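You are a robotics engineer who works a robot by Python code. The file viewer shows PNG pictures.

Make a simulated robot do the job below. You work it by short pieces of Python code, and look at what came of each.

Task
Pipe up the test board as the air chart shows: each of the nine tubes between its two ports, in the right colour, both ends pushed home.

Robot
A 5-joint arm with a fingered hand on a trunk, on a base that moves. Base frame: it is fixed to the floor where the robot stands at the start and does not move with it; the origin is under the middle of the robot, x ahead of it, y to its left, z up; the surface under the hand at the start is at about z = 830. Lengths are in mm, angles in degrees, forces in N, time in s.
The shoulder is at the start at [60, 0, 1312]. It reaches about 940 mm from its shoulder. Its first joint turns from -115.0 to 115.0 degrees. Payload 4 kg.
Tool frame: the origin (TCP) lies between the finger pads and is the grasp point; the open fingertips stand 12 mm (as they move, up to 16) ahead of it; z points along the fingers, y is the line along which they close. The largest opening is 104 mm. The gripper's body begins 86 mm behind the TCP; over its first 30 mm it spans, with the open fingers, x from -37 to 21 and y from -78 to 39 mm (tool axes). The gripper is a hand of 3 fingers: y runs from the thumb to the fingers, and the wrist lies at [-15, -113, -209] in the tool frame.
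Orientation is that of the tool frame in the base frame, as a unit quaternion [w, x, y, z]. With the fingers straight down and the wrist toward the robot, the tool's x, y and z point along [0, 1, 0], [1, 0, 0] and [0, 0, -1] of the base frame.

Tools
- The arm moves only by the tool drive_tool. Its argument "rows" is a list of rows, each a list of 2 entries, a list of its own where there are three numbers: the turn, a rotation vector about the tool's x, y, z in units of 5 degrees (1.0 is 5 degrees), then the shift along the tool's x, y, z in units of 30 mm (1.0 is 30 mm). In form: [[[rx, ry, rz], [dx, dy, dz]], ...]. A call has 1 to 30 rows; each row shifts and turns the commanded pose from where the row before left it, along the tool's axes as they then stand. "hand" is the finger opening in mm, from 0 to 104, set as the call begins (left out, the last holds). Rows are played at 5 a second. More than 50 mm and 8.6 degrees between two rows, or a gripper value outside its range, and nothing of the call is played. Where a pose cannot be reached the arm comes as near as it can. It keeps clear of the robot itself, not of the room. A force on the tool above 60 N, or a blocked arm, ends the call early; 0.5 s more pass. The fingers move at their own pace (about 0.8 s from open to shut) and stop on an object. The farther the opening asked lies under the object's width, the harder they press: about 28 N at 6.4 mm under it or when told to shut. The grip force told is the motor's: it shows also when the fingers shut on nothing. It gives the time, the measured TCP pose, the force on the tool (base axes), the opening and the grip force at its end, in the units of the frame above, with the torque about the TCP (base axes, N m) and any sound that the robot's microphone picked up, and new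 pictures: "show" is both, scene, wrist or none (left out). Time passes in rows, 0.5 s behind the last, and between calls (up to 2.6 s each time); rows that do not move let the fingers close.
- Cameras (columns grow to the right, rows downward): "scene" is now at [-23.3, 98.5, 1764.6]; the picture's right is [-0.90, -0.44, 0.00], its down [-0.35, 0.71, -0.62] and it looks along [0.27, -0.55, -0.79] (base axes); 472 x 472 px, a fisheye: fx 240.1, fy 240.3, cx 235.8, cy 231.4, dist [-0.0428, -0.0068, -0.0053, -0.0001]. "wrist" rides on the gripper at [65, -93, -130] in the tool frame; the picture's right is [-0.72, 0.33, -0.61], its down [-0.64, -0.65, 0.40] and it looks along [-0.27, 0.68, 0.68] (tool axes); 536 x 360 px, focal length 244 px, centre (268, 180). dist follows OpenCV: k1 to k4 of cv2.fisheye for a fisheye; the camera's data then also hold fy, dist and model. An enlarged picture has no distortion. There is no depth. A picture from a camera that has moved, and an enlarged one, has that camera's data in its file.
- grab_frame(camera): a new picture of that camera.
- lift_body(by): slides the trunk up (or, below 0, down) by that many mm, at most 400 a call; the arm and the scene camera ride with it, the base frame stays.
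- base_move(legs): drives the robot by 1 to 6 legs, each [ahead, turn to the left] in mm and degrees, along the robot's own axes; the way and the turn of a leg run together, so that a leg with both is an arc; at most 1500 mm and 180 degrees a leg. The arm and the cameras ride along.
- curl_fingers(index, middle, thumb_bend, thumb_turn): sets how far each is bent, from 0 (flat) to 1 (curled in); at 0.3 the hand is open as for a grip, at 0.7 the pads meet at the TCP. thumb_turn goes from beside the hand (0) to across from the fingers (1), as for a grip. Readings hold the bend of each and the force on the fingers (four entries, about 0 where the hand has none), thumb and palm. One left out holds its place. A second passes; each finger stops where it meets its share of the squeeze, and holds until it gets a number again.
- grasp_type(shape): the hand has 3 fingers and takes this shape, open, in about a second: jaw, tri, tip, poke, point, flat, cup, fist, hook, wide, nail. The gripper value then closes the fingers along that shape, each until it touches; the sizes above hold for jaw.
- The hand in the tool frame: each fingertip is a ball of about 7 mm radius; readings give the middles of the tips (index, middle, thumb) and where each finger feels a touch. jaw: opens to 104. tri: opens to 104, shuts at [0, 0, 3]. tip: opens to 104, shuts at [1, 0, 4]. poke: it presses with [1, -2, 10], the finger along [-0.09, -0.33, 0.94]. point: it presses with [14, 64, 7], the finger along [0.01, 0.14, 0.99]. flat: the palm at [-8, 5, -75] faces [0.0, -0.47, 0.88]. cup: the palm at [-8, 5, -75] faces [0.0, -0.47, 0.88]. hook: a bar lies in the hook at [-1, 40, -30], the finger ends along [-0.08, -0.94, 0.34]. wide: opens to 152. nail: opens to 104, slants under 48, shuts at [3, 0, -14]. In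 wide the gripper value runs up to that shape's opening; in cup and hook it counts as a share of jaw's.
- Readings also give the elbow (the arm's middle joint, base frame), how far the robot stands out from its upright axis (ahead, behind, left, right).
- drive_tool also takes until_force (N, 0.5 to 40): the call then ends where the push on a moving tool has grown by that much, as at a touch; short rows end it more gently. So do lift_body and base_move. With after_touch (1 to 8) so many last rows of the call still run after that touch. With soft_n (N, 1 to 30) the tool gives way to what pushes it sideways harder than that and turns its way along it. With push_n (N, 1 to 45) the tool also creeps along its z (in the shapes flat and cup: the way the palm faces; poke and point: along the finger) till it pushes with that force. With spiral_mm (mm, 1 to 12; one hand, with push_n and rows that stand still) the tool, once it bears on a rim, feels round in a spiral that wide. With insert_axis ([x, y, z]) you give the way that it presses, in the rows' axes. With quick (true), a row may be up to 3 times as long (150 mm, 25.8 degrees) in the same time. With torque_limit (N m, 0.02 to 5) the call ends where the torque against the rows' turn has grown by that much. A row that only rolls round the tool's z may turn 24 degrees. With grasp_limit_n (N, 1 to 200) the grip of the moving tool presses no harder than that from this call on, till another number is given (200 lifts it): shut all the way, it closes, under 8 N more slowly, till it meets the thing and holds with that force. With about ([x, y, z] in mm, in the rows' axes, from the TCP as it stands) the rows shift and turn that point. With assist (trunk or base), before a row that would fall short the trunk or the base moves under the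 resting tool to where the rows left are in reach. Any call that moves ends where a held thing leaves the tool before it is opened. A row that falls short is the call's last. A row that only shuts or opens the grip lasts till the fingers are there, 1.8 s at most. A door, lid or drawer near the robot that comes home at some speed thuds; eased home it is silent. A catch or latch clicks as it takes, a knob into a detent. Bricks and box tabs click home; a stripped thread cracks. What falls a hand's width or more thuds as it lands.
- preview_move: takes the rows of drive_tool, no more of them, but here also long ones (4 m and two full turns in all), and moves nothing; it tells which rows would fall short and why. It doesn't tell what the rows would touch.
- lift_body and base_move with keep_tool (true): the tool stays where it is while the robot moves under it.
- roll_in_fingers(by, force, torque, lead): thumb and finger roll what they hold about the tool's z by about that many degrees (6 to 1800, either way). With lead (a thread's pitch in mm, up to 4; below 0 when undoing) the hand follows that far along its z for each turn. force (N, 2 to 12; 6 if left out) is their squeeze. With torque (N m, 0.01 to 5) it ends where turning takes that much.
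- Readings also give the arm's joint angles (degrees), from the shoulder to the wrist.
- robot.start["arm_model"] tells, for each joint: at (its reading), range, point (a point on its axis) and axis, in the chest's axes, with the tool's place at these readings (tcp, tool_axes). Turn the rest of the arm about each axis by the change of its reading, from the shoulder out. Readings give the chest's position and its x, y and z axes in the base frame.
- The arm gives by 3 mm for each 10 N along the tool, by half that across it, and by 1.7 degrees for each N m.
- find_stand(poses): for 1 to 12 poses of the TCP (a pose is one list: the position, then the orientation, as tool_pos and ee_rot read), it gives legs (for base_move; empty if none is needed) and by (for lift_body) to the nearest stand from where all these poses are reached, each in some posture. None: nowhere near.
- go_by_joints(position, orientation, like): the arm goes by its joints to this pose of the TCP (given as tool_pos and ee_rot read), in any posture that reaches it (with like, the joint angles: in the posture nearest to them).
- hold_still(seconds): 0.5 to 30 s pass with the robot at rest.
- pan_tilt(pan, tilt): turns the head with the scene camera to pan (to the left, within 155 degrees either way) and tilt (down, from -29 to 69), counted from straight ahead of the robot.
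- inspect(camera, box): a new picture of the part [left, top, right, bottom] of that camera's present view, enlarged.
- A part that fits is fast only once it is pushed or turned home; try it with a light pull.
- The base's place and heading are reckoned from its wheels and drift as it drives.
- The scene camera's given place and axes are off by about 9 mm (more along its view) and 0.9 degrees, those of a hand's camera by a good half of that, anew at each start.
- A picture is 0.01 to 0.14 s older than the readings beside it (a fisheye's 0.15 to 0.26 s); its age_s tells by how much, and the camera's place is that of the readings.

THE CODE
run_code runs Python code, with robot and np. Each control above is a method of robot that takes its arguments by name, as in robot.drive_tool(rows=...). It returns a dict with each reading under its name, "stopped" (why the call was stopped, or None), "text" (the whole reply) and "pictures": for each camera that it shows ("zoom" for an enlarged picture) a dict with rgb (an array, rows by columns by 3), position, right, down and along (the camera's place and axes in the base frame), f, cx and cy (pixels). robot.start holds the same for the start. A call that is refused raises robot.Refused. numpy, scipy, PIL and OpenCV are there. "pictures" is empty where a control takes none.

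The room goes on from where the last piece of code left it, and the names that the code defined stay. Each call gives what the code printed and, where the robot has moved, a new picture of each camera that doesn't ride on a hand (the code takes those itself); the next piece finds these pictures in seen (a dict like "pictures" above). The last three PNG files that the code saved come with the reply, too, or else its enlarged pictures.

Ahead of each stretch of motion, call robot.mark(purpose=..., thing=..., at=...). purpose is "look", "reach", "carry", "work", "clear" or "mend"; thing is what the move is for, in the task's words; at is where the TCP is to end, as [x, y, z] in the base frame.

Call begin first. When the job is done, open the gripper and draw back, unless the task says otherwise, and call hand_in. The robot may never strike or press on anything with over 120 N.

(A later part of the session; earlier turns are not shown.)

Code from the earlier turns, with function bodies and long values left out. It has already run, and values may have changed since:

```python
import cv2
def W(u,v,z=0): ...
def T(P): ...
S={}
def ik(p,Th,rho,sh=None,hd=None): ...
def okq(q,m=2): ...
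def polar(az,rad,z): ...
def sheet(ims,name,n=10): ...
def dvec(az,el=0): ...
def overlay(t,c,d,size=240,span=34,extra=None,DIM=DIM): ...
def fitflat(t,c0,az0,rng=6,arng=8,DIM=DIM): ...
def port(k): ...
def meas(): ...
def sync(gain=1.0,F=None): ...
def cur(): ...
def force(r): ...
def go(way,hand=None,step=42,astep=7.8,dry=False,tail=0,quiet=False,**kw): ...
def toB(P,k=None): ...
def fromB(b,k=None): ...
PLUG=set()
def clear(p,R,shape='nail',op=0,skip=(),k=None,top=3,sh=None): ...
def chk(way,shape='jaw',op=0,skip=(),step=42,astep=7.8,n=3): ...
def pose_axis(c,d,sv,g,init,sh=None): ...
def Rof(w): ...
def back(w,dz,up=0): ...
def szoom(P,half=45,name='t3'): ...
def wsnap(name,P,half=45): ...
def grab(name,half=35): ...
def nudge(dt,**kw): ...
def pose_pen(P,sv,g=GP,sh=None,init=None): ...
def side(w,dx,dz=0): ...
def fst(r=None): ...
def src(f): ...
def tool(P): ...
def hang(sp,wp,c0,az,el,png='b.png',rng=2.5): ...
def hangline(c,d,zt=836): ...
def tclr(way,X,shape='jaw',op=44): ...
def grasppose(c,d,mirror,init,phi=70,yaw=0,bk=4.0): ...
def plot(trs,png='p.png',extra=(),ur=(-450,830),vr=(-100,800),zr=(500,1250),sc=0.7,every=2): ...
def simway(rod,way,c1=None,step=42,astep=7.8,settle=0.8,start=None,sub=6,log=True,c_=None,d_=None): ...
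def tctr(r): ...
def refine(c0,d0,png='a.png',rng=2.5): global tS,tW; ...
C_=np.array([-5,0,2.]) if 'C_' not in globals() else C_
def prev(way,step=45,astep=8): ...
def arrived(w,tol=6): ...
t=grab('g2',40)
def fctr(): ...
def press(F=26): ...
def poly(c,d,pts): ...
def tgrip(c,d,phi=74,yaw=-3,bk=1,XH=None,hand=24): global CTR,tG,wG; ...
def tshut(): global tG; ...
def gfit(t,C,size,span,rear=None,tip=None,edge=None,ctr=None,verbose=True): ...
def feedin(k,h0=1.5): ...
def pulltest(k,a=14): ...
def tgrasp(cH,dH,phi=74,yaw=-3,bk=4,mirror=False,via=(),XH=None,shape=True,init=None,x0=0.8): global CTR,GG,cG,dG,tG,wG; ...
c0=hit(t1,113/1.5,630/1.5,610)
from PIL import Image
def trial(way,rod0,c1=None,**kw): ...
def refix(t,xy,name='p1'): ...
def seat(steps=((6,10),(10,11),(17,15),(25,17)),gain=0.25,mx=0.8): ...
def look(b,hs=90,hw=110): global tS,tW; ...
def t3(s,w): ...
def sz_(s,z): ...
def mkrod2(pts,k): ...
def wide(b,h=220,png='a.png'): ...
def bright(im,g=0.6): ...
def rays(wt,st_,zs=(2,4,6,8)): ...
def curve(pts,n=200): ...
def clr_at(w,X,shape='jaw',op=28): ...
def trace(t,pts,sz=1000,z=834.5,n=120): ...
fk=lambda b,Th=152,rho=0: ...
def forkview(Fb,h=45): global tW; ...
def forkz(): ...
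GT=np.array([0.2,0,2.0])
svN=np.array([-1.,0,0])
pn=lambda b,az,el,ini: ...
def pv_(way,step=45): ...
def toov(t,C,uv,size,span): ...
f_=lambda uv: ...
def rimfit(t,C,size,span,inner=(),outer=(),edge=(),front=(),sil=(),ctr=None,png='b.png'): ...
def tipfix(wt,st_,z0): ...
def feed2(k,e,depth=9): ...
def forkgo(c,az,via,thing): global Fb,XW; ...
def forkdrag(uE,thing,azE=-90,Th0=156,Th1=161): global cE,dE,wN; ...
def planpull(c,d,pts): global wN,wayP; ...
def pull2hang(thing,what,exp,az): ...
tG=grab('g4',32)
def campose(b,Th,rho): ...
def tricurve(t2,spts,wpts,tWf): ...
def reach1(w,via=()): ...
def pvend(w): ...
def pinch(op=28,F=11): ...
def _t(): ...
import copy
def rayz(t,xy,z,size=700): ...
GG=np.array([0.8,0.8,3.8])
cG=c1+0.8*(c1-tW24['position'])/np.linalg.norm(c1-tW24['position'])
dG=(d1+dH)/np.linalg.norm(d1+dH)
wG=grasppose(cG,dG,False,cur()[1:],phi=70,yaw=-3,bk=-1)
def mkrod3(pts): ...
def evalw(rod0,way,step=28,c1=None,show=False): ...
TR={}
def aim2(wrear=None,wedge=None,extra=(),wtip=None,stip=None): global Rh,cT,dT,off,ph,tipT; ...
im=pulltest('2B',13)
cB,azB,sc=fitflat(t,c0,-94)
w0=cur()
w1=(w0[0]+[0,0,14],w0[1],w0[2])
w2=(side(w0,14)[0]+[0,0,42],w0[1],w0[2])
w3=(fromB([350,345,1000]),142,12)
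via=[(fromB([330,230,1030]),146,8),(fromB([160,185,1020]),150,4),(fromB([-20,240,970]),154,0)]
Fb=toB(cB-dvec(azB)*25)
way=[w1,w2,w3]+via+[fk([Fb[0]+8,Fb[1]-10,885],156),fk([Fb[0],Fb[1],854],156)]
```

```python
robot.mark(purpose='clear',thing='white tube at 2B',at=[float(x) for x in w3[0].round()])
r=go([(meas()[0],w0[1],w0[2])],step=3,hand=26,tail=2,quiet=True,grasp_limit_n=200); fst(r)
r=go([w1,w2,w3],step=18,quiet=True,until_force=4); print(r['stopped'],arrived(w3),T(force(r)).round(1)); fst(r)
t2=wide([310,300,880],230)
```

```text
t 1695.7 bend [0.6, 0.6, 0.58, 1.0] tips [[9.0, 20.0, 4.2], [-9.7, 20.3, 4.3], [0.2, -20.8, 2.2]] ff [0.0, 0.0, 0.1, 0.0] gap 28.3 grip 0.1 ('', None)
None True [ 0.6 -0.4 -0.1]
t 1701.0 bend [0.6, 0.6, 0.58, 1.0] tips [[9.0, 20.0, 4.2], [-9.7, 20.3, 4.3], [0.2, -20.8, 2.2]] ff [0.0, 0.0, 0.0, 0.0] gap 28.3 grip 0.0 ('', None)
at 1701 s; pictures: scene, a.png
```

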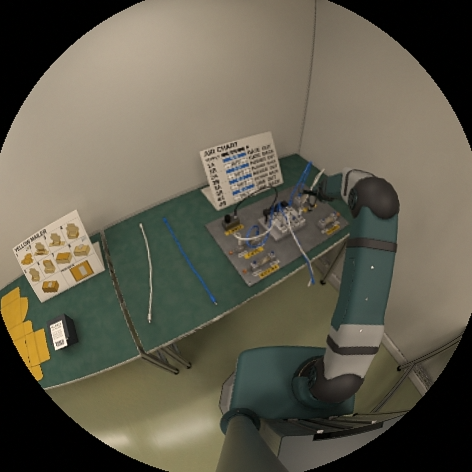

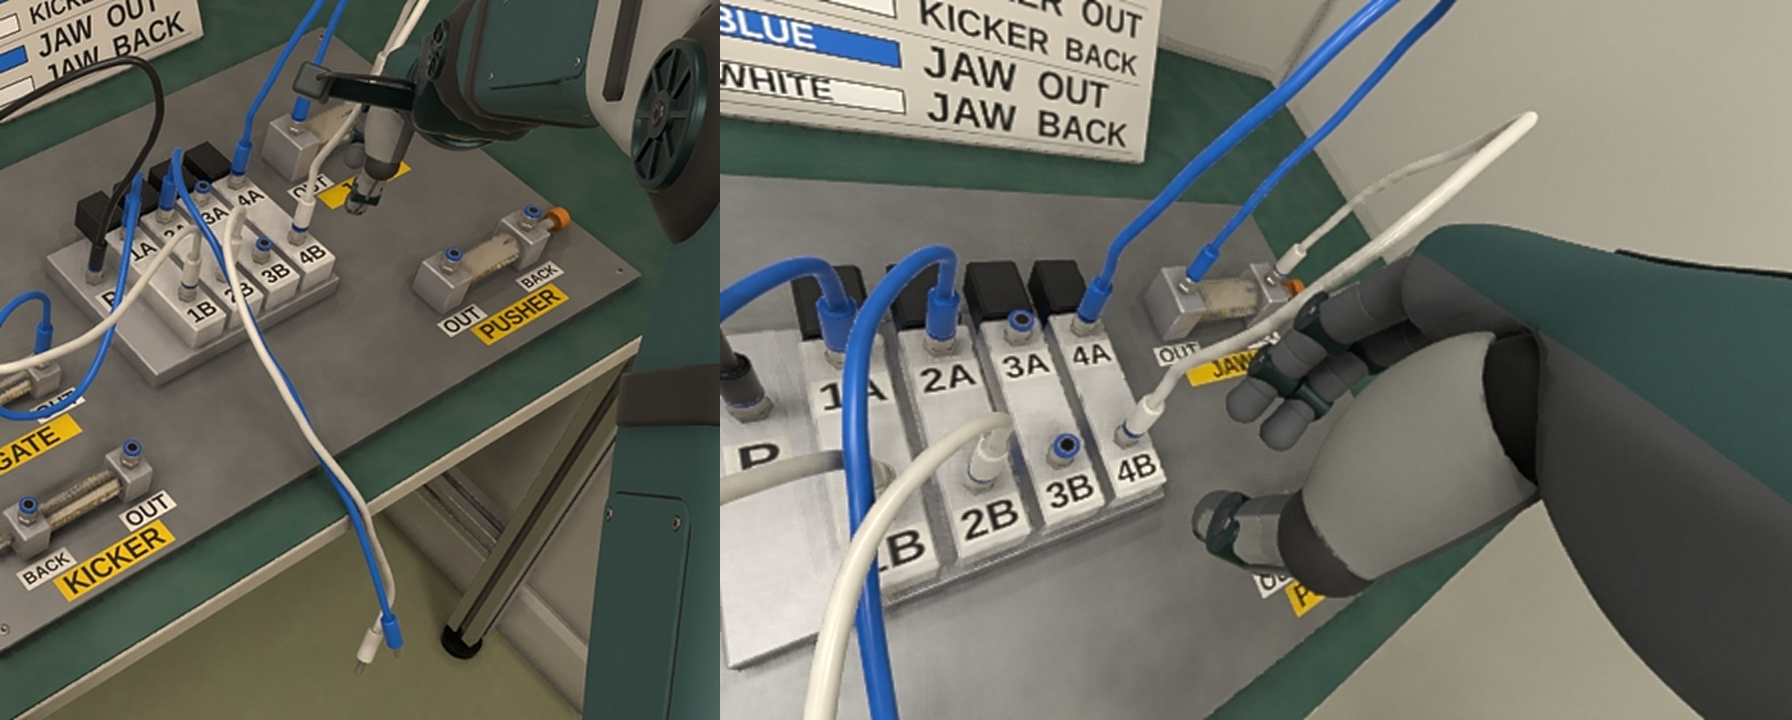

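```python
print(S.get('fingertips'))
t_=forkgo(cB,azB,via,'blue tube for KICKER OUT - 3A, near end')
```

```text
[[  9.   20.    4.2]
 [ -9.7  20.3   4.3]
 [  0.2 -20.8   2.2]]
18 rows; least [(14.4, 'index-table', 17), (30.9, 'index-4Bt', 0), (33.1, 'index-table', 16)] IK bad [] q end [-45.  39. 129. -12.   0.]
16 every row is in reach
None True
fork [-151.9  302.3  853.5]
at 1707 s; pictures: scene, a.png
```

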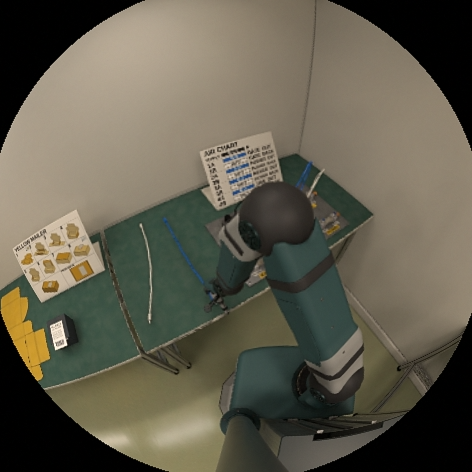

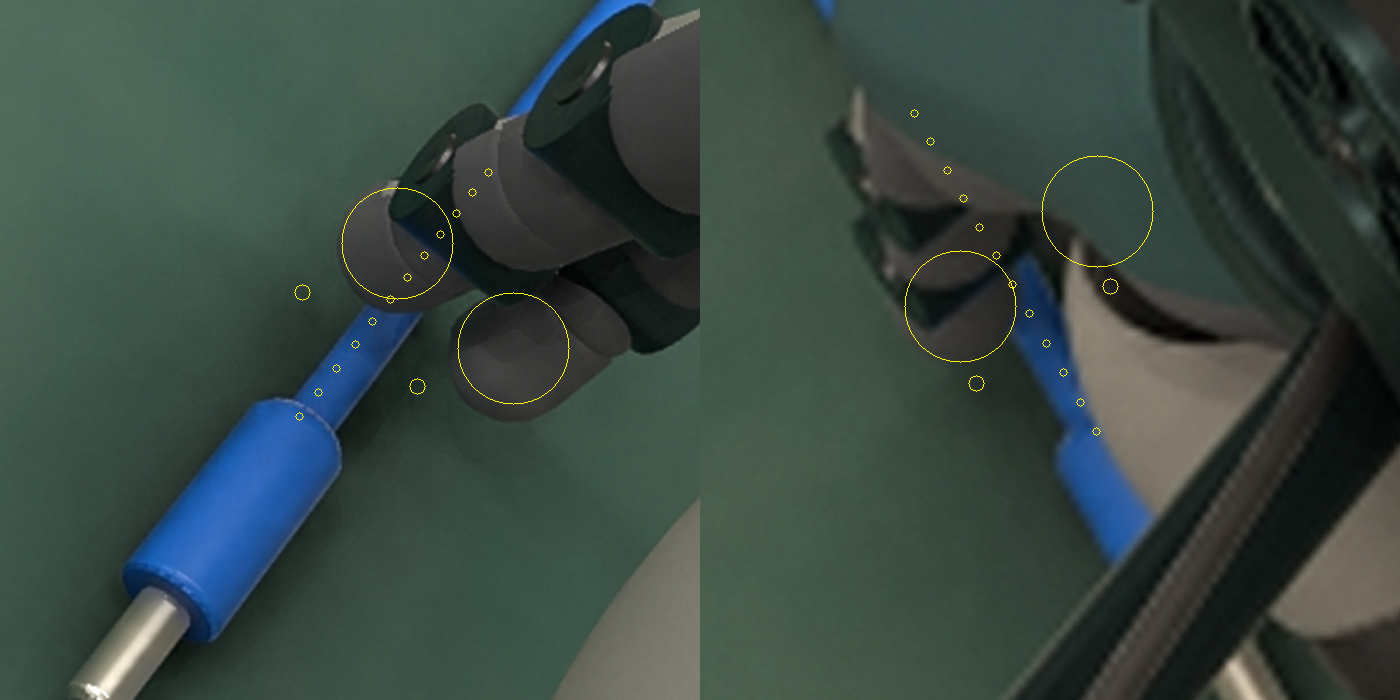

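```python
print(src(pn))
def drypull(uE,azE,pts):
    cE=fromB([uE,168,832]); w=pose_axis(cE,dvec(azE,-9),svN,GT,(168,90)); out=[w]; ini=w[1:]
    for b,az,el in pts: w=pn(b,az,el,ini); ini=w[1:]; out.append(w)
    print(uE,azE,[np.round(w[1:]).tolist() for w in out],[bool(okq(ik(*w),1)) for w in out],[clear(w[0],Rof(w),'jaw',12,top=1)[0][1] for w in out]); return out
for uE,azE in ((-152,-92),(-140,-85),(-165,-96)):
    o=drypull(uE,azE,[([uE+8,145,803],-76,-20),([uE+22,142,740],-60,-34),([uE+32,138,660],-55,-46)])
    print(pv_([(fromB([uE+24,150,872]),165,35),back(o[0],42)]+o,20))
```

```text
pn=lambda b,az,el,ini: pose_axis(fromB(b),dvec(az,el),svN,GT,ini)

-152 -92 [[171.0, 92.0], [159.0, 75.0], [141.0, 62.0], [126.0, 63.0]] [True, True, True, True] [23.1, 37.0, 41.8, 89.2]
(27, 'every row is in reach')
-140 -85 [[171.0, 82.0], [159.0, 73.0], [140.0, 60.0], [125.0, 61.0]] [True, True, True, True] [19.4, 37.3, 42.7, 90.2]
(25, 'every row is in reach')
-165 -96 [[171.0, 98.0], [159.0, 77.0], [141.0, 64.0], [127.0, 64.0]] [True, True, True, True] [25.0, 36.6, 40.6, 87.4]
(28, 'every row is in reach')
at 1710 s; pictures: scene
```

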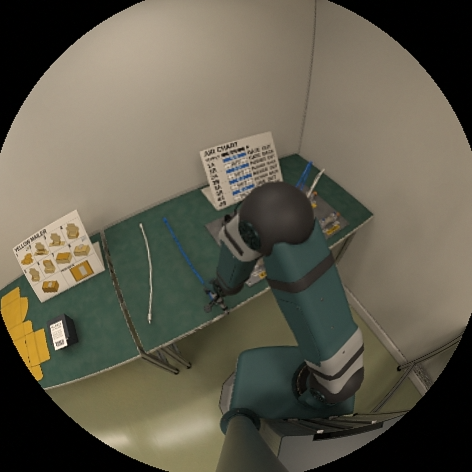

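```python
forkdrag(-152,'blue tube for KICKER OUT - 3A',azE=-91)
```

```text
[171.  91.] [-43.  44. 139. -11.  91.]
24 rows; least [(5.6, 'index-table', 1), (5.9, 'index-table', 2), (6.3, 'index-table', 3)] IK bad [] q end [-39.  36. 142.  -8.  91.]
17 every row is in reach
[-151.1  184.2  835.3] [ 0.2  0.3 -0.5] None
t 1715.5 bend [0.3, 0.3, 0.34, 0.97] tips [[9.3, 59.5, 3.0], [-8.8, 59.9, 3.9], [0.0, -59.2, 2.2]] ff [0.2, 0.1, 0.0, 0.0] gap 96.9 grip 0.1 ('', None)
None True
at 1719 s; pictures: scene, a.png
```

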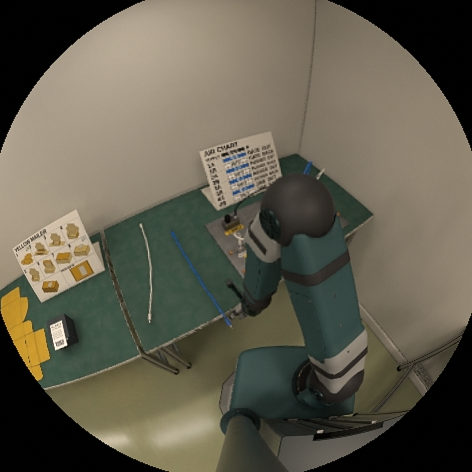

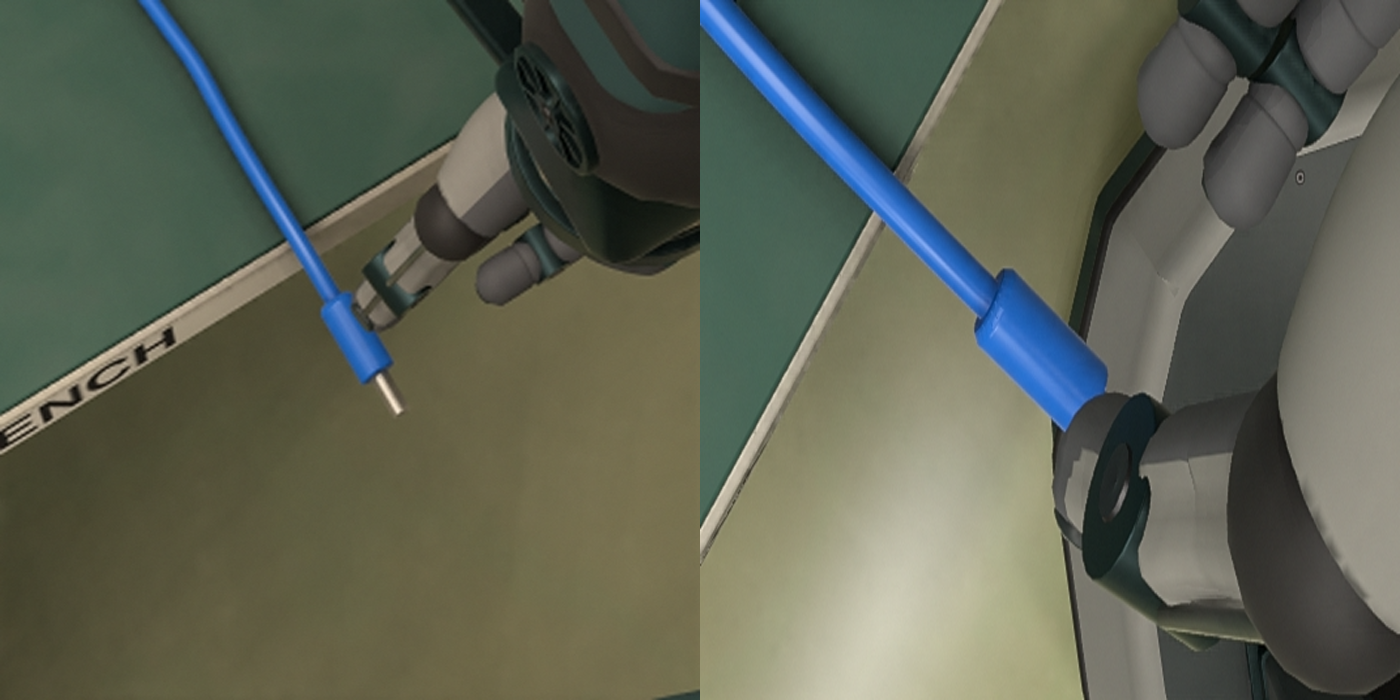

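```python
cH,dH=hang([(401,412),(379,371),(338,303)],[None,None,(993,300)],[-152,168,832],-91,-8)
b=toB(cH); print(planpull(cH,dH,[([b[0]+6,145,803],-78,-20),([b[0]+18,142,740],-64,-34),([b[0]+28,138,655],-58,-46)]))
```

```text
B [-151.1  170.2  831.1] az,el [-92.  -2.] tip [-150.7  144.2  830.2] cost 1.8
B [-151.7  170.7  831.5] az,el [-91.5 -11.4] scores [np.float64(0.98), np.float64(1.11)]
[[169.0, 91.0], [159.0, 77.0], [142.0, 65.0], [127.0, 65.0]] [20.3, 38.4, 42.7, 91.7]
(13, 'every row is in reach')
True
at 1719 s; pictures: scene, b.png
```

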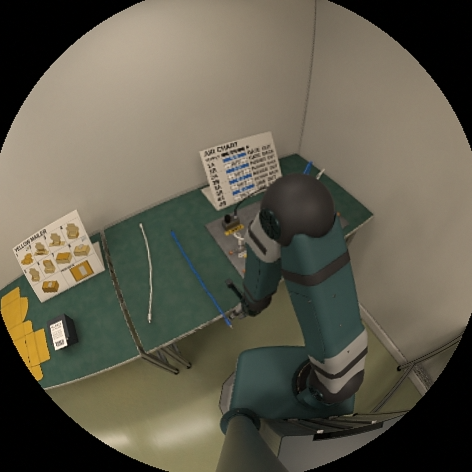

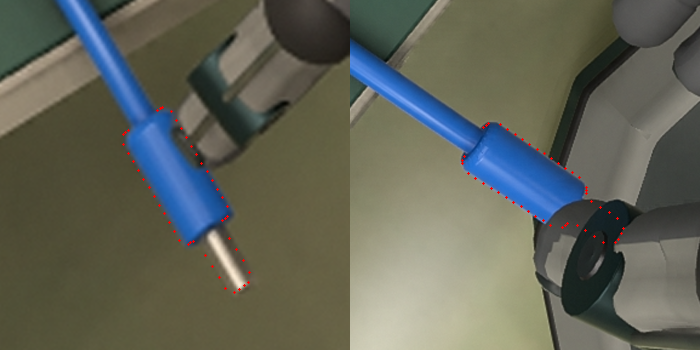

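```python
pinch(op=26,F=11)
pull2hang('blue tube for KICKER OUT - 3A','blue tube for KICKER OUT - 3A, first end',[-136,113,693],-78)
```

```text
[ 0.6  0.4 -0.2] [ 0.3 -0.3  0.4]
t 1722.1 bend [0.66, 0.67, 0.68, 1.0] tips [[8.4, 12.3, 3.8], [-9.7, 9.5, 3.8], [-0.1, -10.3, 3.4]] ff [4.9, 5.6, 10.6, 0.0] gap 6.8 grip 11.2 ([[9.3, 7.2, 3.4], [-9.6, 6.5, 4.2], [0.0, -4.9, 2.8]], None)
None True [-0.3 -0.8  0. ]
t 1725.2 bend [0.67, 0.67, 0.69, 1.0] tips [[9.0, 10.8, 3.8], [-9.7, 9.5, 3.8], [-0.1, -10.3, 3.4]] ff [4.4, 6.0, 10.6, 0.0] gap 4.7 grip 11.0 ([[9.3, 7.5, 3.7], [-9.5, 6.6, 4.1], [0.5, -6.0, 3.6]], None)
8 rows; least [(65.9, 'palm-table', 7), (69.5, 'palm-table', 6), (74.4, 'index-table', 5)] IK bad [] q end [-29.  77. 135. -57.  23.]
7 every row is in reach
None True
at 1731 s; pictures: scene, a.png
```

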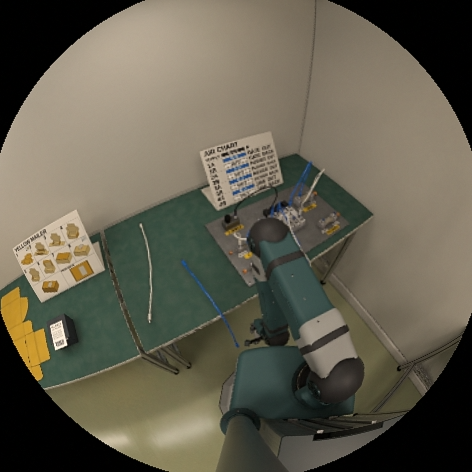

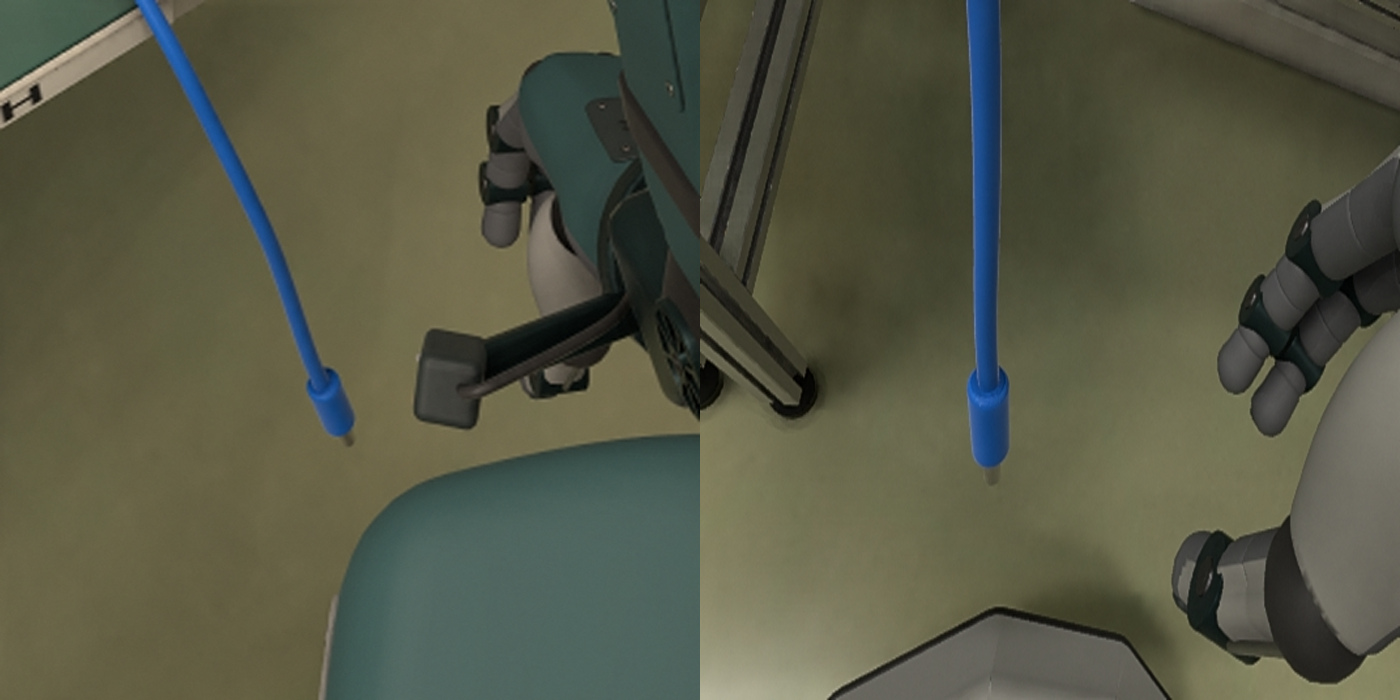

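```python
cH,dH=hang([(349,441),(340,423),(322,379)],[(992,480),(990,452),(988,381)],[-150,113,690],-85,-68)
XH=hangline(cH,dH)
def tgo(cH,dH,phi=70,yaw=-3,bk=0,via=(),XH=None):
    global wG,cG,dG,GG,aG,ctG,dtG
    GG=np.array([0.8,0.8,3.8])
    wG=grasppose(cH,dH,False,cur()[1:],phi=phi,yaw=yaw,bk=bk); print(np.round(wG[1:]),ik(*wG).round(),clear(wG[0],Rof(wG),'jaw',30,top=1))
    way=list(via)+[side(wG,36)]
    if XH is not None: tclr(way+[wG],XH,op=28)
    assert prev(way+[wG])
    r=go(way,hand=32,step=38,quiet=True,grasp_limit_n=7); assert not r['stopped']; sync()
    c,d=refine(cH,dH,png='b.png',rng=3); assert np.linalg.norm(c-cH)<5.5
    d=(d+dH)/np.linalg.norm(d+dH); cG,dG=c,d
    wG=grasppose(c,d,False,cur()[1:],phi=phi,yaw=yaw,bk=bk)
    r=go([wG],step=16,hand=24,quiet=True); e=tool(c-bk*d)-GG; print('err',e.round(1))
    aG=grab('g2',36); ctG,dtG=tool(c),meas()[1].T@d; print(ctG.round(1),dtG.round(2))
    sheet([overlay(aG,ctG,dtG,600,30,extra=[(ctG-12.7*dtG,0.4)])],'a.png',1)
tgo(cH,dH,bk=-1,XH=XH)
```

```text
B [-149.9  106.2  676. ] az,el [-86. -68.] tip [-148.8   96.4  651.9] cost 6.9
B [-150.   106.9  672.8] az,el [-77.  -80.3] scores [np.float64(0.85), np.float64(0.83)]
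[145.  26.] [-45.  85. 131. -71.  26.] [('palm-table', 63.3)]
tube clearance [(10.6, 'palm', 6), (16.1, 'index', 5), (21.8, 'index', 4)] of 7
4 every row is in reach
wrist [-1.1 -1.7 -1.7] [-78. -77.] 0.89 scene [0.4 0.7 0.1] [-72. -76.] 0.98
err [1.2 2.4 0.9]
[2.3 3.3 3.8] [-0.34 -0.05  0.94]
at 1737 s; pictures: scene, b.png, a.png
```

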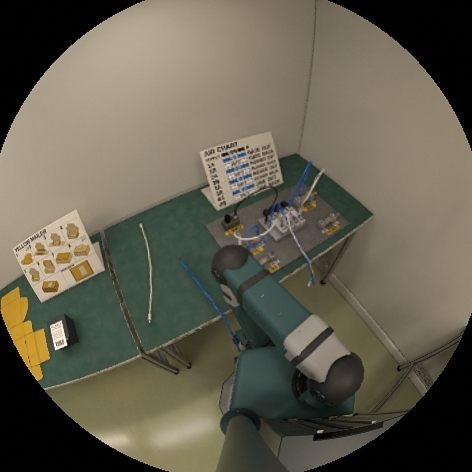

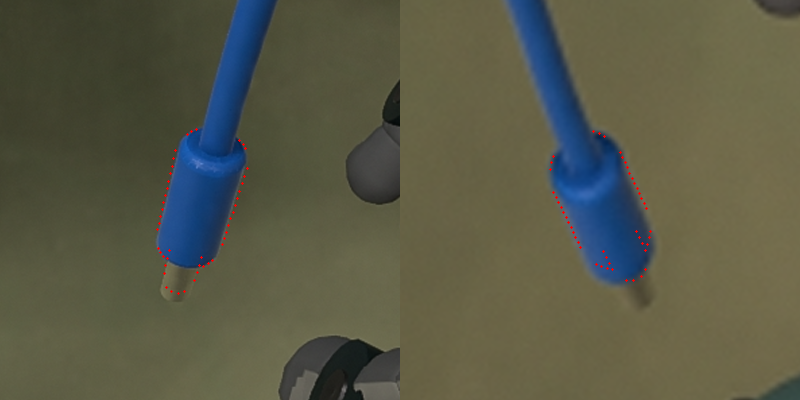

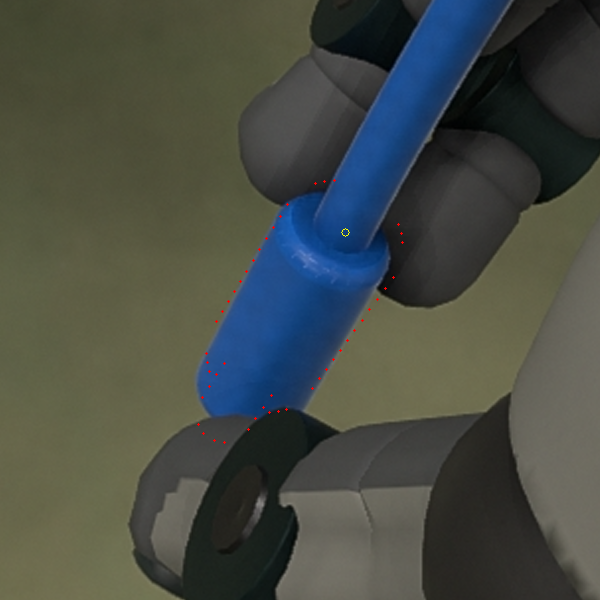

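```python
r=nudge([1.6,1.2,0],quiet=True,tail=1)
r=tshut(); sheet([overlay(tG,C_,None,600,30)],'a.png',1)
```

```text
t 1739.1 bend [0.68, 0.68, 0.68, 1.0] tips [[7.8, 9.7, 4.0], [-8.9, 10.0, 3.5], [1.8, -8.9, 2.8]] ff [1.5, 3.5, 4.6, 0.0] gap 5.4 grip 5.9 ([[4.2, 6.3, 1.5], [-5.3, 5.5, 4.0], [-0.6, -3.7, 4.2]], None)
   axis pts [[0.6, 2.9, -1.0], [-1.8, 1.1, 4.5], [-2.9, 1.2, 5.5]]
t 1739.7 bend [0.69, 0.68, 0.68, 1.0] tips [[7.8, 9.7, 4.0], [-8.9, 10.0, 3.5], [-0.8, -8.7, 3.7]] ff [1.6, 4.4, 5.0, 0.0] gap 4.8 grip 6.2 ([[5.2, 6.9, 2.3], [-5.2, 6.8, 4.4], [-1.2, -4.2, 4.1]], None)
   axis pts [[1.7, 3.2, 0.0], [-1.0, 3.2, 5.4], [-1.7, 1.4, 4.6]]
at 1740 s; pictures: scene, a.png
```

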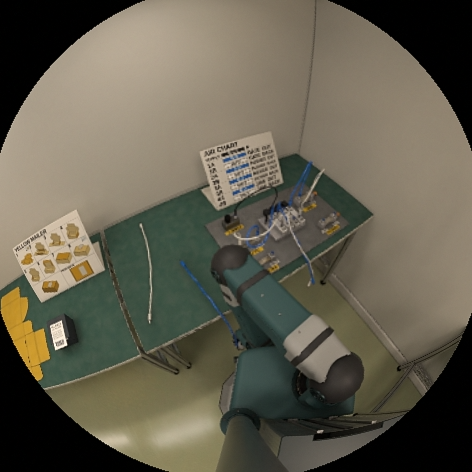

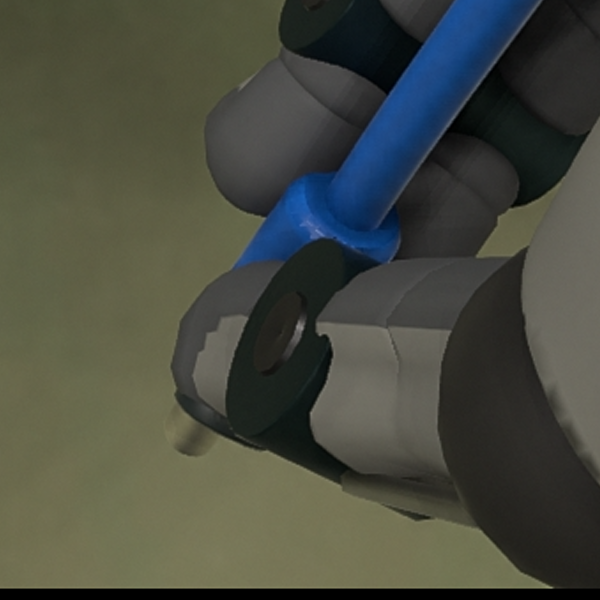

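```python
CTR=(fctr()+tctr(r))/2; dT=meas()[1].T@dG; print(CTR.round(1),dT.round(2))
cT,dT=gfit(tG,C_,600,30,rear=(355,208),tip=(191,433)); tipT=cT+26*dT
Pk=port('KO'); wp=pose_pen(Pk+[0,0,16],dT,tipT,init=(140,15)); print(toB(wp[0]).round(),wp[1:],ik(*wp).round(),clear(wp[0],Rof(wp),'jaw',4,top=3))
print(toB(cur()[0]).round(),cur()[1:])
rod=mkrod3([(-150,165,800),(-150,207,835),(-150,260,834.5),(-165,480,837.5)]); print(rod.end())
up=[(fromB([-145,112,800]),163,22),(fromB([-145,155,885]),165,15),(fromB([-150,238,1000]),153,5),(fromB([-140,255,1140]),146,-5),(polar(80,430,1272),138,-12)]
sw=[(polar(54,435,1280),138,-15),(polar(36,428,1258),140,-15),(polar(30,412,1190),144,-15)]
dn=[(polar(31,412,1070),147,-15),(fromB([222,135,1030]),148,-13),(fromB([185,240,1005]),146,-2),(wp[0]+W(8,-6,25),wp[1],wp[2]-3),wp]
chk(up+sw+dn,'jaw',4,step=36); print(pv_(up+sw))
rod1=copy.deepcopy(rod); tr=simway(rod1,up+sw,step=32,log=3)
rod2=copy.deepcopy(rod1); tr2=simway(rod2,dn,step=24,log=2,start=sw[-1]); plot(tr+tr2,ur=(-300,600),vr=(-100,600),sc=0.8)
```

```text
[-0.3  2.5  3.6] [-0.34 -0.05  0.94]
c [-1.5  1.4  7.6] d [-0.28 -0.24  0.93] tip [-8.9 -4.9 31.8] cost 0.4
[138. 303. 935.] (np.float64(126.59687258616792), np.float64(20.625662726977048)) [-11.  40. 129. -42.  21.] [('thumb-KO', 36.8), ('thumb-kicker', 54.4), ('thumb-KB', 71.7)]
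[-150.  104.  674.] (np.float64(147.30395518721824), np.float64(26.09727116278321))
(array([-165.,  479.,  837.]), array([94.,  4.]))
45 rows; least [(36.8, 'thumb-KO', 44), (39.2, 'palm-table', 2), (40.4, 'index-table', 3)] IK bad [] q end [-11.  40. 129. -42.  21.]
(26, 'every row is in reach')
3 [-148.  107.  752.] [159.  24.] end [-169.  543.  837.] [95.  3.] pull(x,y) [ 1. -1.] [[18.0, 21.0, -50.0], [20.0, 23.0, -55.0]]
6 [-144.  128.  842.] [164.  19.] end [-169.  583.  837.] [95.  3.] pull(x,y) [ 8. 10.] [[8.0, 11.0, -19.0], [18.0, 25.0, -36.0]]
9 [-147.  181.  919.] [163.  12.] end [-162.  605.  837.] [91.  3.] pull(x,y) [11. 10.] [[9.0, 11.0, -18.0], [11.0, 14.0, -22.0]]
12 [-150.  236.  994.] [153.   5.] end [-152.  608.  837.] [84.  4.] pull(x,y) [23. 14.] [[11.0, 12.0, -17.0], [13.0, 15.0, -19.0]]
15 [-146.  250. 1087.] [149.  -1.] end [-163.  572.  837.] [ 73. -19.] pull(x,y) [31. 18.] [[12.0, 13.0, -16.0], [15.0, 16.0, -18.0]]
18 [-128.  258. 1178.] [144.  -7.] end [-201.  468.  837.] [ 79. -52.] pull(x,y) [36. 23.] [[12.0, 13.0, -15.0], [16.0, 16.0, -16.0]]
21 [ -77.  260. 1256.] [139. -11.] end [-199.  250.  870.] [-112.  -84.] pull(x,y) [46. 17.] []
24 [  11.  250. 1277.] [138. -13.] end [-107.  317.  890.] [149. -85.] pull(x,y) [45. 17.] []
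27 [ 100.  220. 1280.] [138. -15.] end [  8. 295. 890.] [141. -89.] pull(x,y) [44. 19.] []
30 [ 176.  167. 1277.] [138. -15.] end [ 92. 263. 889.] [146. -87.] pull(x,y) [45. 17.] []
33 [ 236.   99. 1255.] [140. -15.] end [190. 214. 866.] [107. -88.] pull(x,y) [43. 20.] [[14.0, 11.0, -14.0]]
36 [ 246.   59. 1190.] [144. -15.] end [227. 165. 797.] [ 30. -89.] pull(x,y) [44. 22.] [[14.0, 12.0, -14.0]]
39 [ 246.   59. 1190.] [144. -15.] end [216. 176. 799.] [115. -88.] pull(x,y) [43. 22.] [[14.0, 12.0, -14.0]]
40 [ 246.   59. 1190.] [144. -15.] end [218. 175. 799.] [109. -88.] pull(x,y) [43. 22.] [[14.0, 12.0, -14.0]]
2 [ 246.   59. 1156.] [145. -15.] end [221. 173. 764.] [ 95. -89.] pull(x,y) [42. 22.] [[14.0, 12.0, -14.0]]
4 [ 244.   61. 1110.] [146. -15.] end [221. 173. 718.] [108. -89.] pull(x,y) [42. 22.] [[14.0, 12.0, -14.0]]
6 [ 241.   67. 1064.] [147. -15.] end [220. 178. 672.] [ 85. -90.] pull(x,y) [42. 23.] [[14.0, 12.0, -14.0]]
8 [ 231.  105. 1041.] [148. -14.] end [210. 201. 648.] [-72. -88.] pull(x,y) [42. 23.] [[13.0, 12.0, -15.0]]
10 [ 218.  147. 1026.] [148. -12.] end [216. 183. 641.] [-61. -85.] pull(x,y) [34. 20.] [[12.0, 12.0, -15.0]]
12 [ 205.  190. 1018.] [147.  -9.] end [216. 168. 640.] [-73. -83.] pull(x,y) [34. 20.] [[13.0, 12.0, -15.0]]
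14 [ 189.  232. 1008.] [146.  -3.] end [224. 149. 646.] [-70. -77.] pull(x,y) [37. 21.] [[13.0, 13.0, -14.0]]
16 [169. 268. 991.] [139.   6.] end [223. 138. 651.] [-74. -75.] pull(x,y) [41. 24.] [[14.0, 13.0, -13.0]]
18 [150. 294. 966.] [127.  16.] end [201. 134. 652.] [-91. -74.] pull(x,y) [50. 28.] [[12.0, 15.0, -13.0], [16.0, 25.0, -13.0]]
20 [138. 303. 935.] [127.  21.] end [195. 154. 646.] [-100.  -80.] pull(x,y) [49. 12.] [[11.0, 12.0, -16.0], [15.0, 38.0, -28.0]]
22 [138. 303. 935.] [127.  21.] end [193. 148. 647.] [-101.  -77.] pull(x,y) [47. 12.] [[11.0, 12.0, -16.0], [12.0, 41.0, -29.0]]
24 [138. 303. 935.] [127.  21.] end [195. 149. 647.] [-99. -78.] pull(x,y) [47. 12.] [[11.0, 12.0, -16.0], [13.0, 41.0, -29.0]]
at 1740 s; pictures: scene, p.png
```

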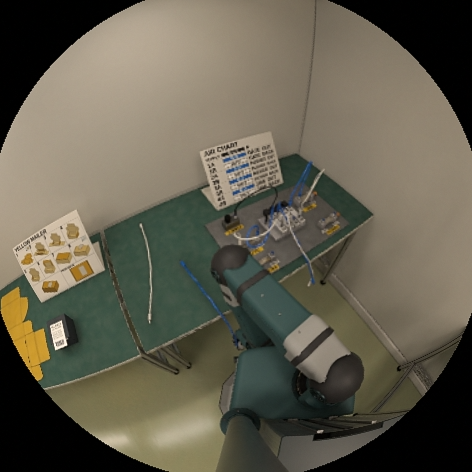

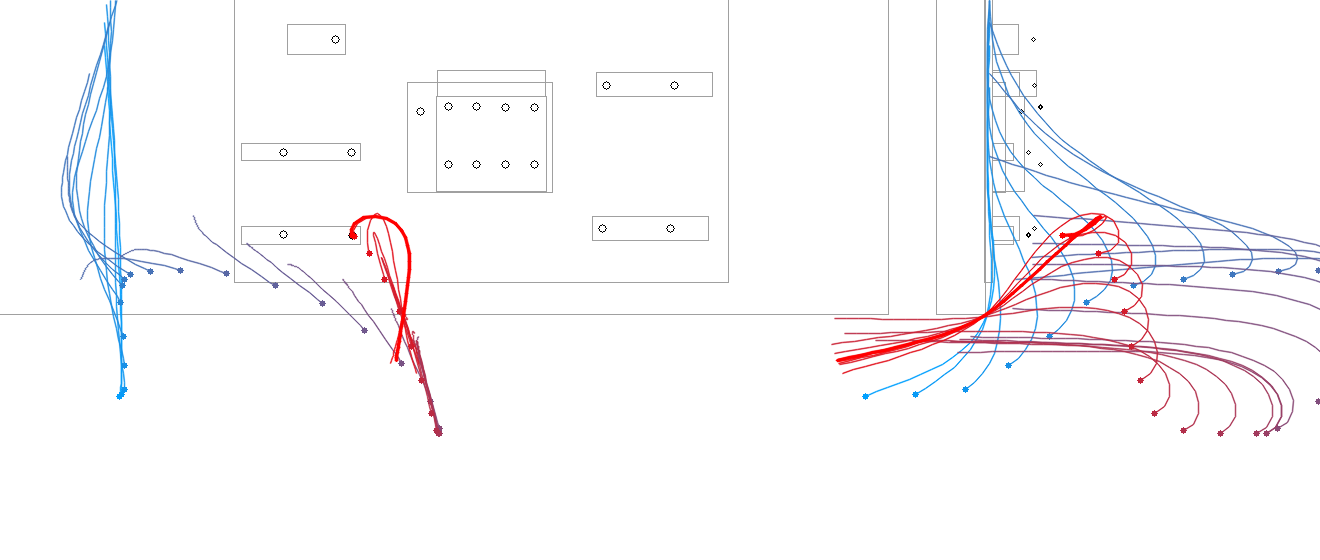

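```python
def evalw(rod0,way,step=24,c1=None,start=None):
    r_=copy.deepcopy(rod0); tr=simway(r_,way,c1=c1,step=step,log=False,start=start); M=np.array([[-t[2][1],t[2][0]] for t in tr])
    ang=np.degrees(np.arctan2(M[:,1],M[:,0])); X=r_.x; i=np.argmin(abs(X[:,1]-207))
    print('max',np.linalg.norm(M,axis=1).max().round(),'jump',np.linalg.norm(np.diff(M,axis=0),axis=1).max().round(),'ang',ang[::2].round().astype(int).tolist(),'edge u',X[i,0].round(),'end',X[-1].round()); return tr
fin=[(wp[0]+W(8,-2,25),wp[1]+4,wp[2]-5),(wp[0],wp[1]+5,wp[2]-2)]
s0=(polar(31,412,1075),148,-15)
V={'A':[s0,(fromB([235,135,1030]),150,-15),(fromB([262,215,1025]),150,-15),(fromB([225,285,1005]),146,-8)],
   'B':[s0,(fromB([215,135,1030]),152,-15),(fromB([240,215,1025]),154,-15),(fromB([210,285,1000]),150,-8)],
   'C':[s0,(fromB([190,150,1030]),152,-15),(fromB([215,220,1020]),154,-18),(fromB([200,290,1000]),150,-10)],
   'D':[s0,(fromB([165,160,1030]),152,-15),(fromB([195,225,1020]),154,-18),(fromB([190,290,995]),150,-10)],
   'E':[s0,(fromB([165,160,1030]),152,-15),(fromB([235,215,1020]),152,-15),(fromB([215,290,995]),148,-8)]}
for k,v in V.items(): print(k,end=' '); TR[k]=evalw(rod1,v+fin,start=sw[-1])
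```

```text
A max 48.0 jump 31.0 ang [27, 28, 29, 29, 30, 27, 21, 11, -25, -70, -84, -81, -82] edge u 64.0 end [ 60. 183. 591.]
B max 49.0 jump 38.0 ang [27, 27, 28, 31, 32, 32, 27, 24, -4, -68, -84, -81, -82] edge u 66.0 end [ 64. 185. 591.]
C max 49.0 jump 35.0 ang [27, 28, 28, 31, 32, 33, 28, 22, -14, -66, -84, -82, -82] edge u 63.0 end [ 60. 184. 592.]
D max 48.0 jump 31.0 ang [27, 28, 28, 31, 32, 31, 31, 28, 13, -59, -82, -82, -81, -81] edge u 68.0 end [ 70. 192. 592.]
E max 48.0 jump 22.0 ang [27, 28, 28, 31, 32, 31, 31, 24, 9, -23, -70, -84, -82, -82] edge u 64.0 end [ 60. 185. 592.]
at 1740 s; pictures: none, as the robot has not moved
```

```python
robot.mark(purpose='carry',thing='blue tube for KICKER OUT - 3A, first end',at=[float(x) for x in wp[0].round()])
r=go(up+sw,step=32,quiet=True); print(r['stopped'],arrived(sw[-1])); fst(r)
tG2=grab('g4',32); t1=szoom(fromB([230,140,950]),300,'k1')
sheet([overlay(tG2,cT,dT,700,30),cv2.resize(np.asarray(t1['rgb']),(700,700),interpolation=cv2.INTER_CUBIC)],'a.png',2)
```

```text
None True
t 1748.1 bend [0.68, 0.68, 0.69, 1.0] tips [[8.2, 11.7, 3.6], [-8.9, 10.0, 3.5], [1.2, -8.8, 2.4]] ff [3.5, 5.7, 6.1, 0.1] gap 5.5 grip 7.3 ([[4.9, 8.3, 0.9], [-5.6, 5.8, 3.6], [-0.6, -2.9, 3.6]], None)
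at 1750 s; pictures: scene, a.png
```

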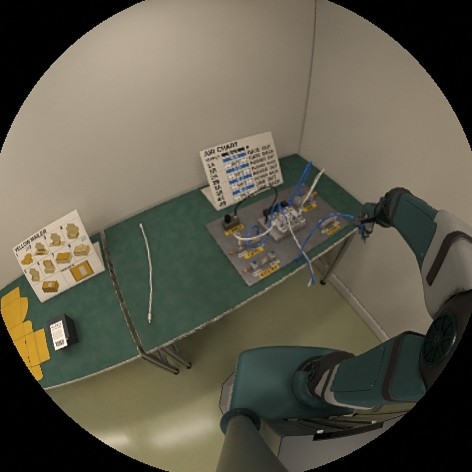

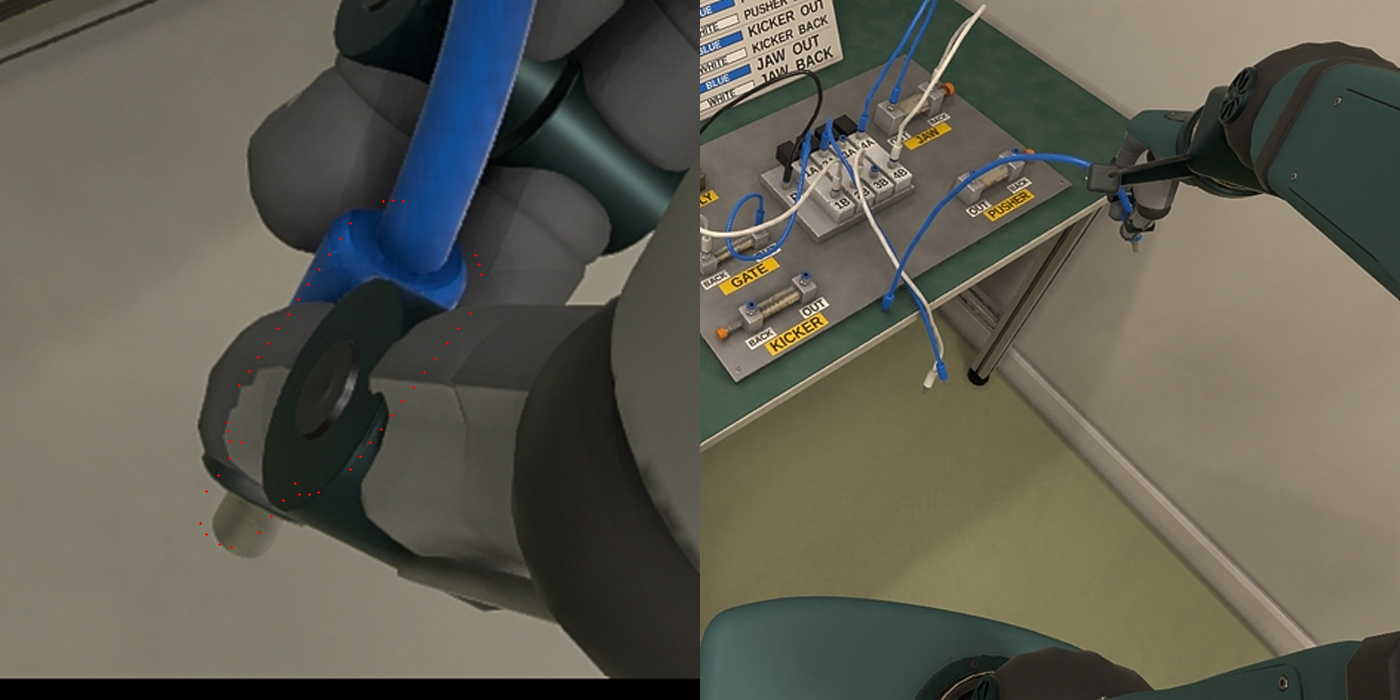

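```python
t1=szoom(fromB([215,225,860]),90,'k1'); tw=robot.grab_frame(camera='wrist')['pictures']['wrist']
Image.fromarray(np.hstack([cv2.resize(np.asarray(t1['rgb']),(720,720),interpolation=cv2.INTER_CUBIC),cv2.resize(np.asarray(tw['rgb']),(1072,720),interpolation=cv2.INTER_CUBIC)])).save('a.png')
```

```text
at 1754 s; pictures: a.png
```

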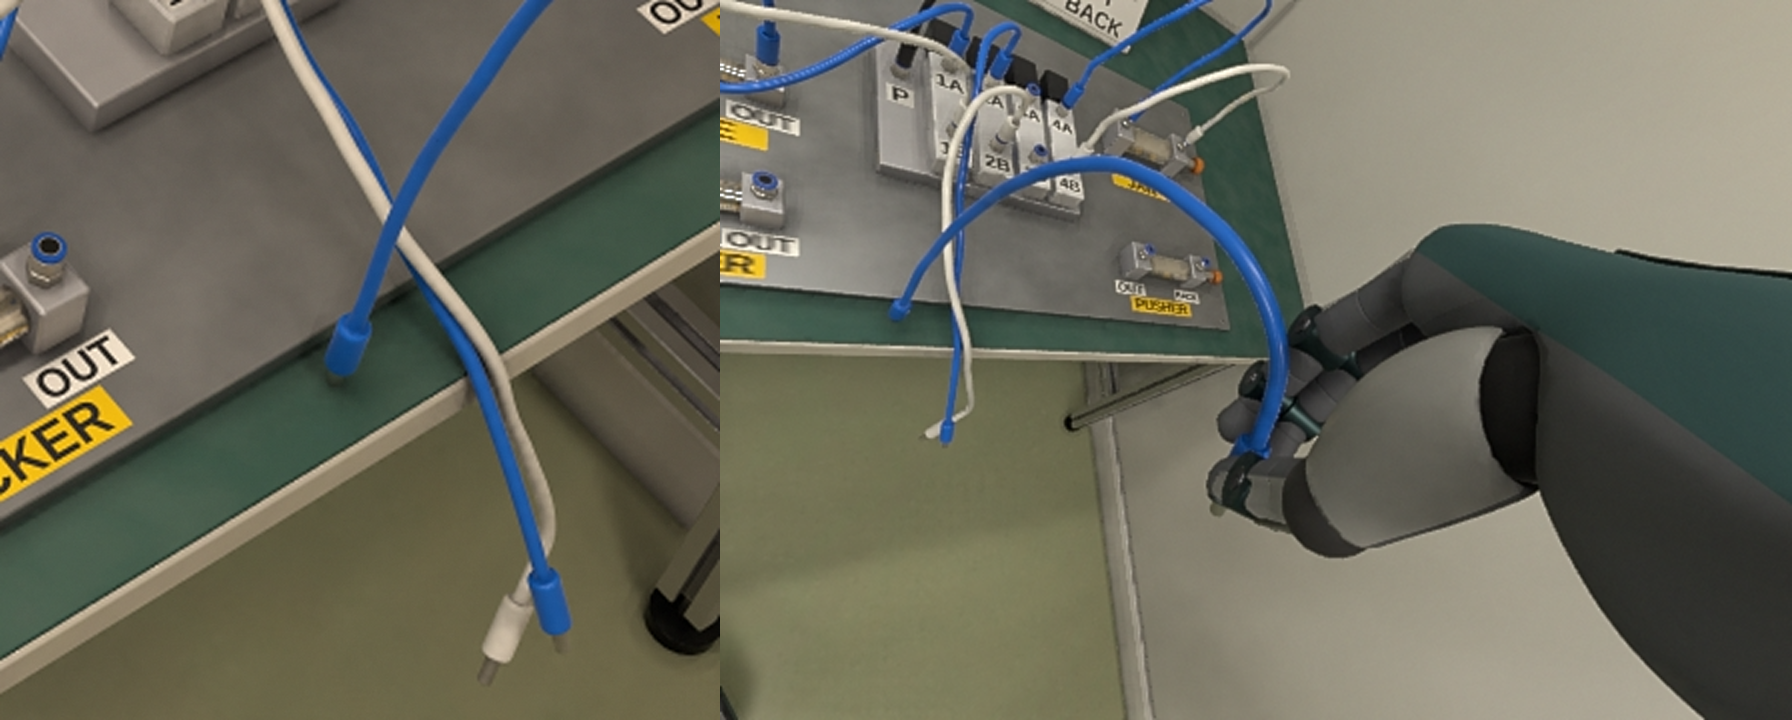

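```python
print(rayz(t1,(335,383),831.5,720).round())
CTR=(fctr()+tctr(r))/2; cT,dT=gfit(tG2,cT,700,30,rear=(412,245),tip=(245,527)); tipT=cT+26*dT
for az,rad,z,Th,rho in ((30,415,1262,150,-15),(28,425,1262,150,-15),(28,425,1262,146,-20),(28,440,1262,152,-20),(26,425,1262,144,-22),(28,410,1258,142,-22)):
    w=(polar(az,rad,z),Th,rho); q=ik(*w); 
    if not okq(q,1): print(az,rad,z,Th,rho,'bad',q if q is None else q.round()); continue
    r_=copy.deepcopy(rod1); simway(r_,[w],step=20,log=False,settle=3.0); print(az,rad,z,Th,rho,q.round(),toB(w[0]).round(),r_.end()[0])
```

```text
[219. 231. 832.]
c [-1.4  1.9  7.5] d [-0.35 -0.25  0.9 ] tip [-10.5  -4.7  31. ] cost 0.3
30 415 1262 150 -15 [ 17. -10. 115.  45. -15.] [ 249.   60. 1262.] [232. 173. 864.]
28 425 1262 150 -15 [ 19.  -8. 113.  45. -15.] [ 265.   53. 1262.] [252. 166. 864.]
28 425 1262 146 -20 [ 18. -11. 117.  40. -20.] [ 265.   53. 1262.] [235. 162. 863.]
28 440 1262 152 -20 [ 18.  -5. 109.  47. -20.] [ 278.   61. 1262.] [257. 172. 861.]
26 425 1262 144 -22 [ 20. -12. 118.  38. -22.] [ 273.   41. 1262.] [240. 148. 863.]
28 410 1258 142 -22 [ 18. -15. 123.  35. -22.] [ 252.   46. 1258.] [211. 150. 859.]
at 1754 s; pictures: none, as the robot has not moved
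```

```python
w=(polar(28,413,1268),143,-22); print(ik(*w).round(),pv_([w]))
robot.mark(purpose='mend',thing='blue tube for KICKER OUT - 3A: free its tail from the table',at=[float(x) for x in w[0].round()])
r=go([w],step=22,quiet=True); print(r['stopped'],arrived(w)); fst(r)
t1=szoom(fromB([215,190,860]),90,'k1'); tw=wsnap('k2',fromB([215,190,860]),90)
sheet([cv2.resize(np.asarray(t['rgb']),(700,700),interpolation=cv2.INTER_CUBIC) for t in (t1,tw)],'a.png',2)
```

```text
[ 18. -15. 120.  38. -22.] (2, 'every row is in reach')
None True
t 1758.2 bend [0.68, 0.68, 0.68, 1.0] tips [[7.9, 10.7, 3.0], [-8.9, 10.0, 3.5], [1.0, -8.2, 3.3]] ff [4.6, 5.7, 6.9, 0.1] gap 6.3 grip 6.8 ([[5.2, 8.2, 1.0], [-5.5, 6.0, 4.2], [-0.1, -3.1, 3.0]], None)
at 1760 s; pictures: scene, a.png
```

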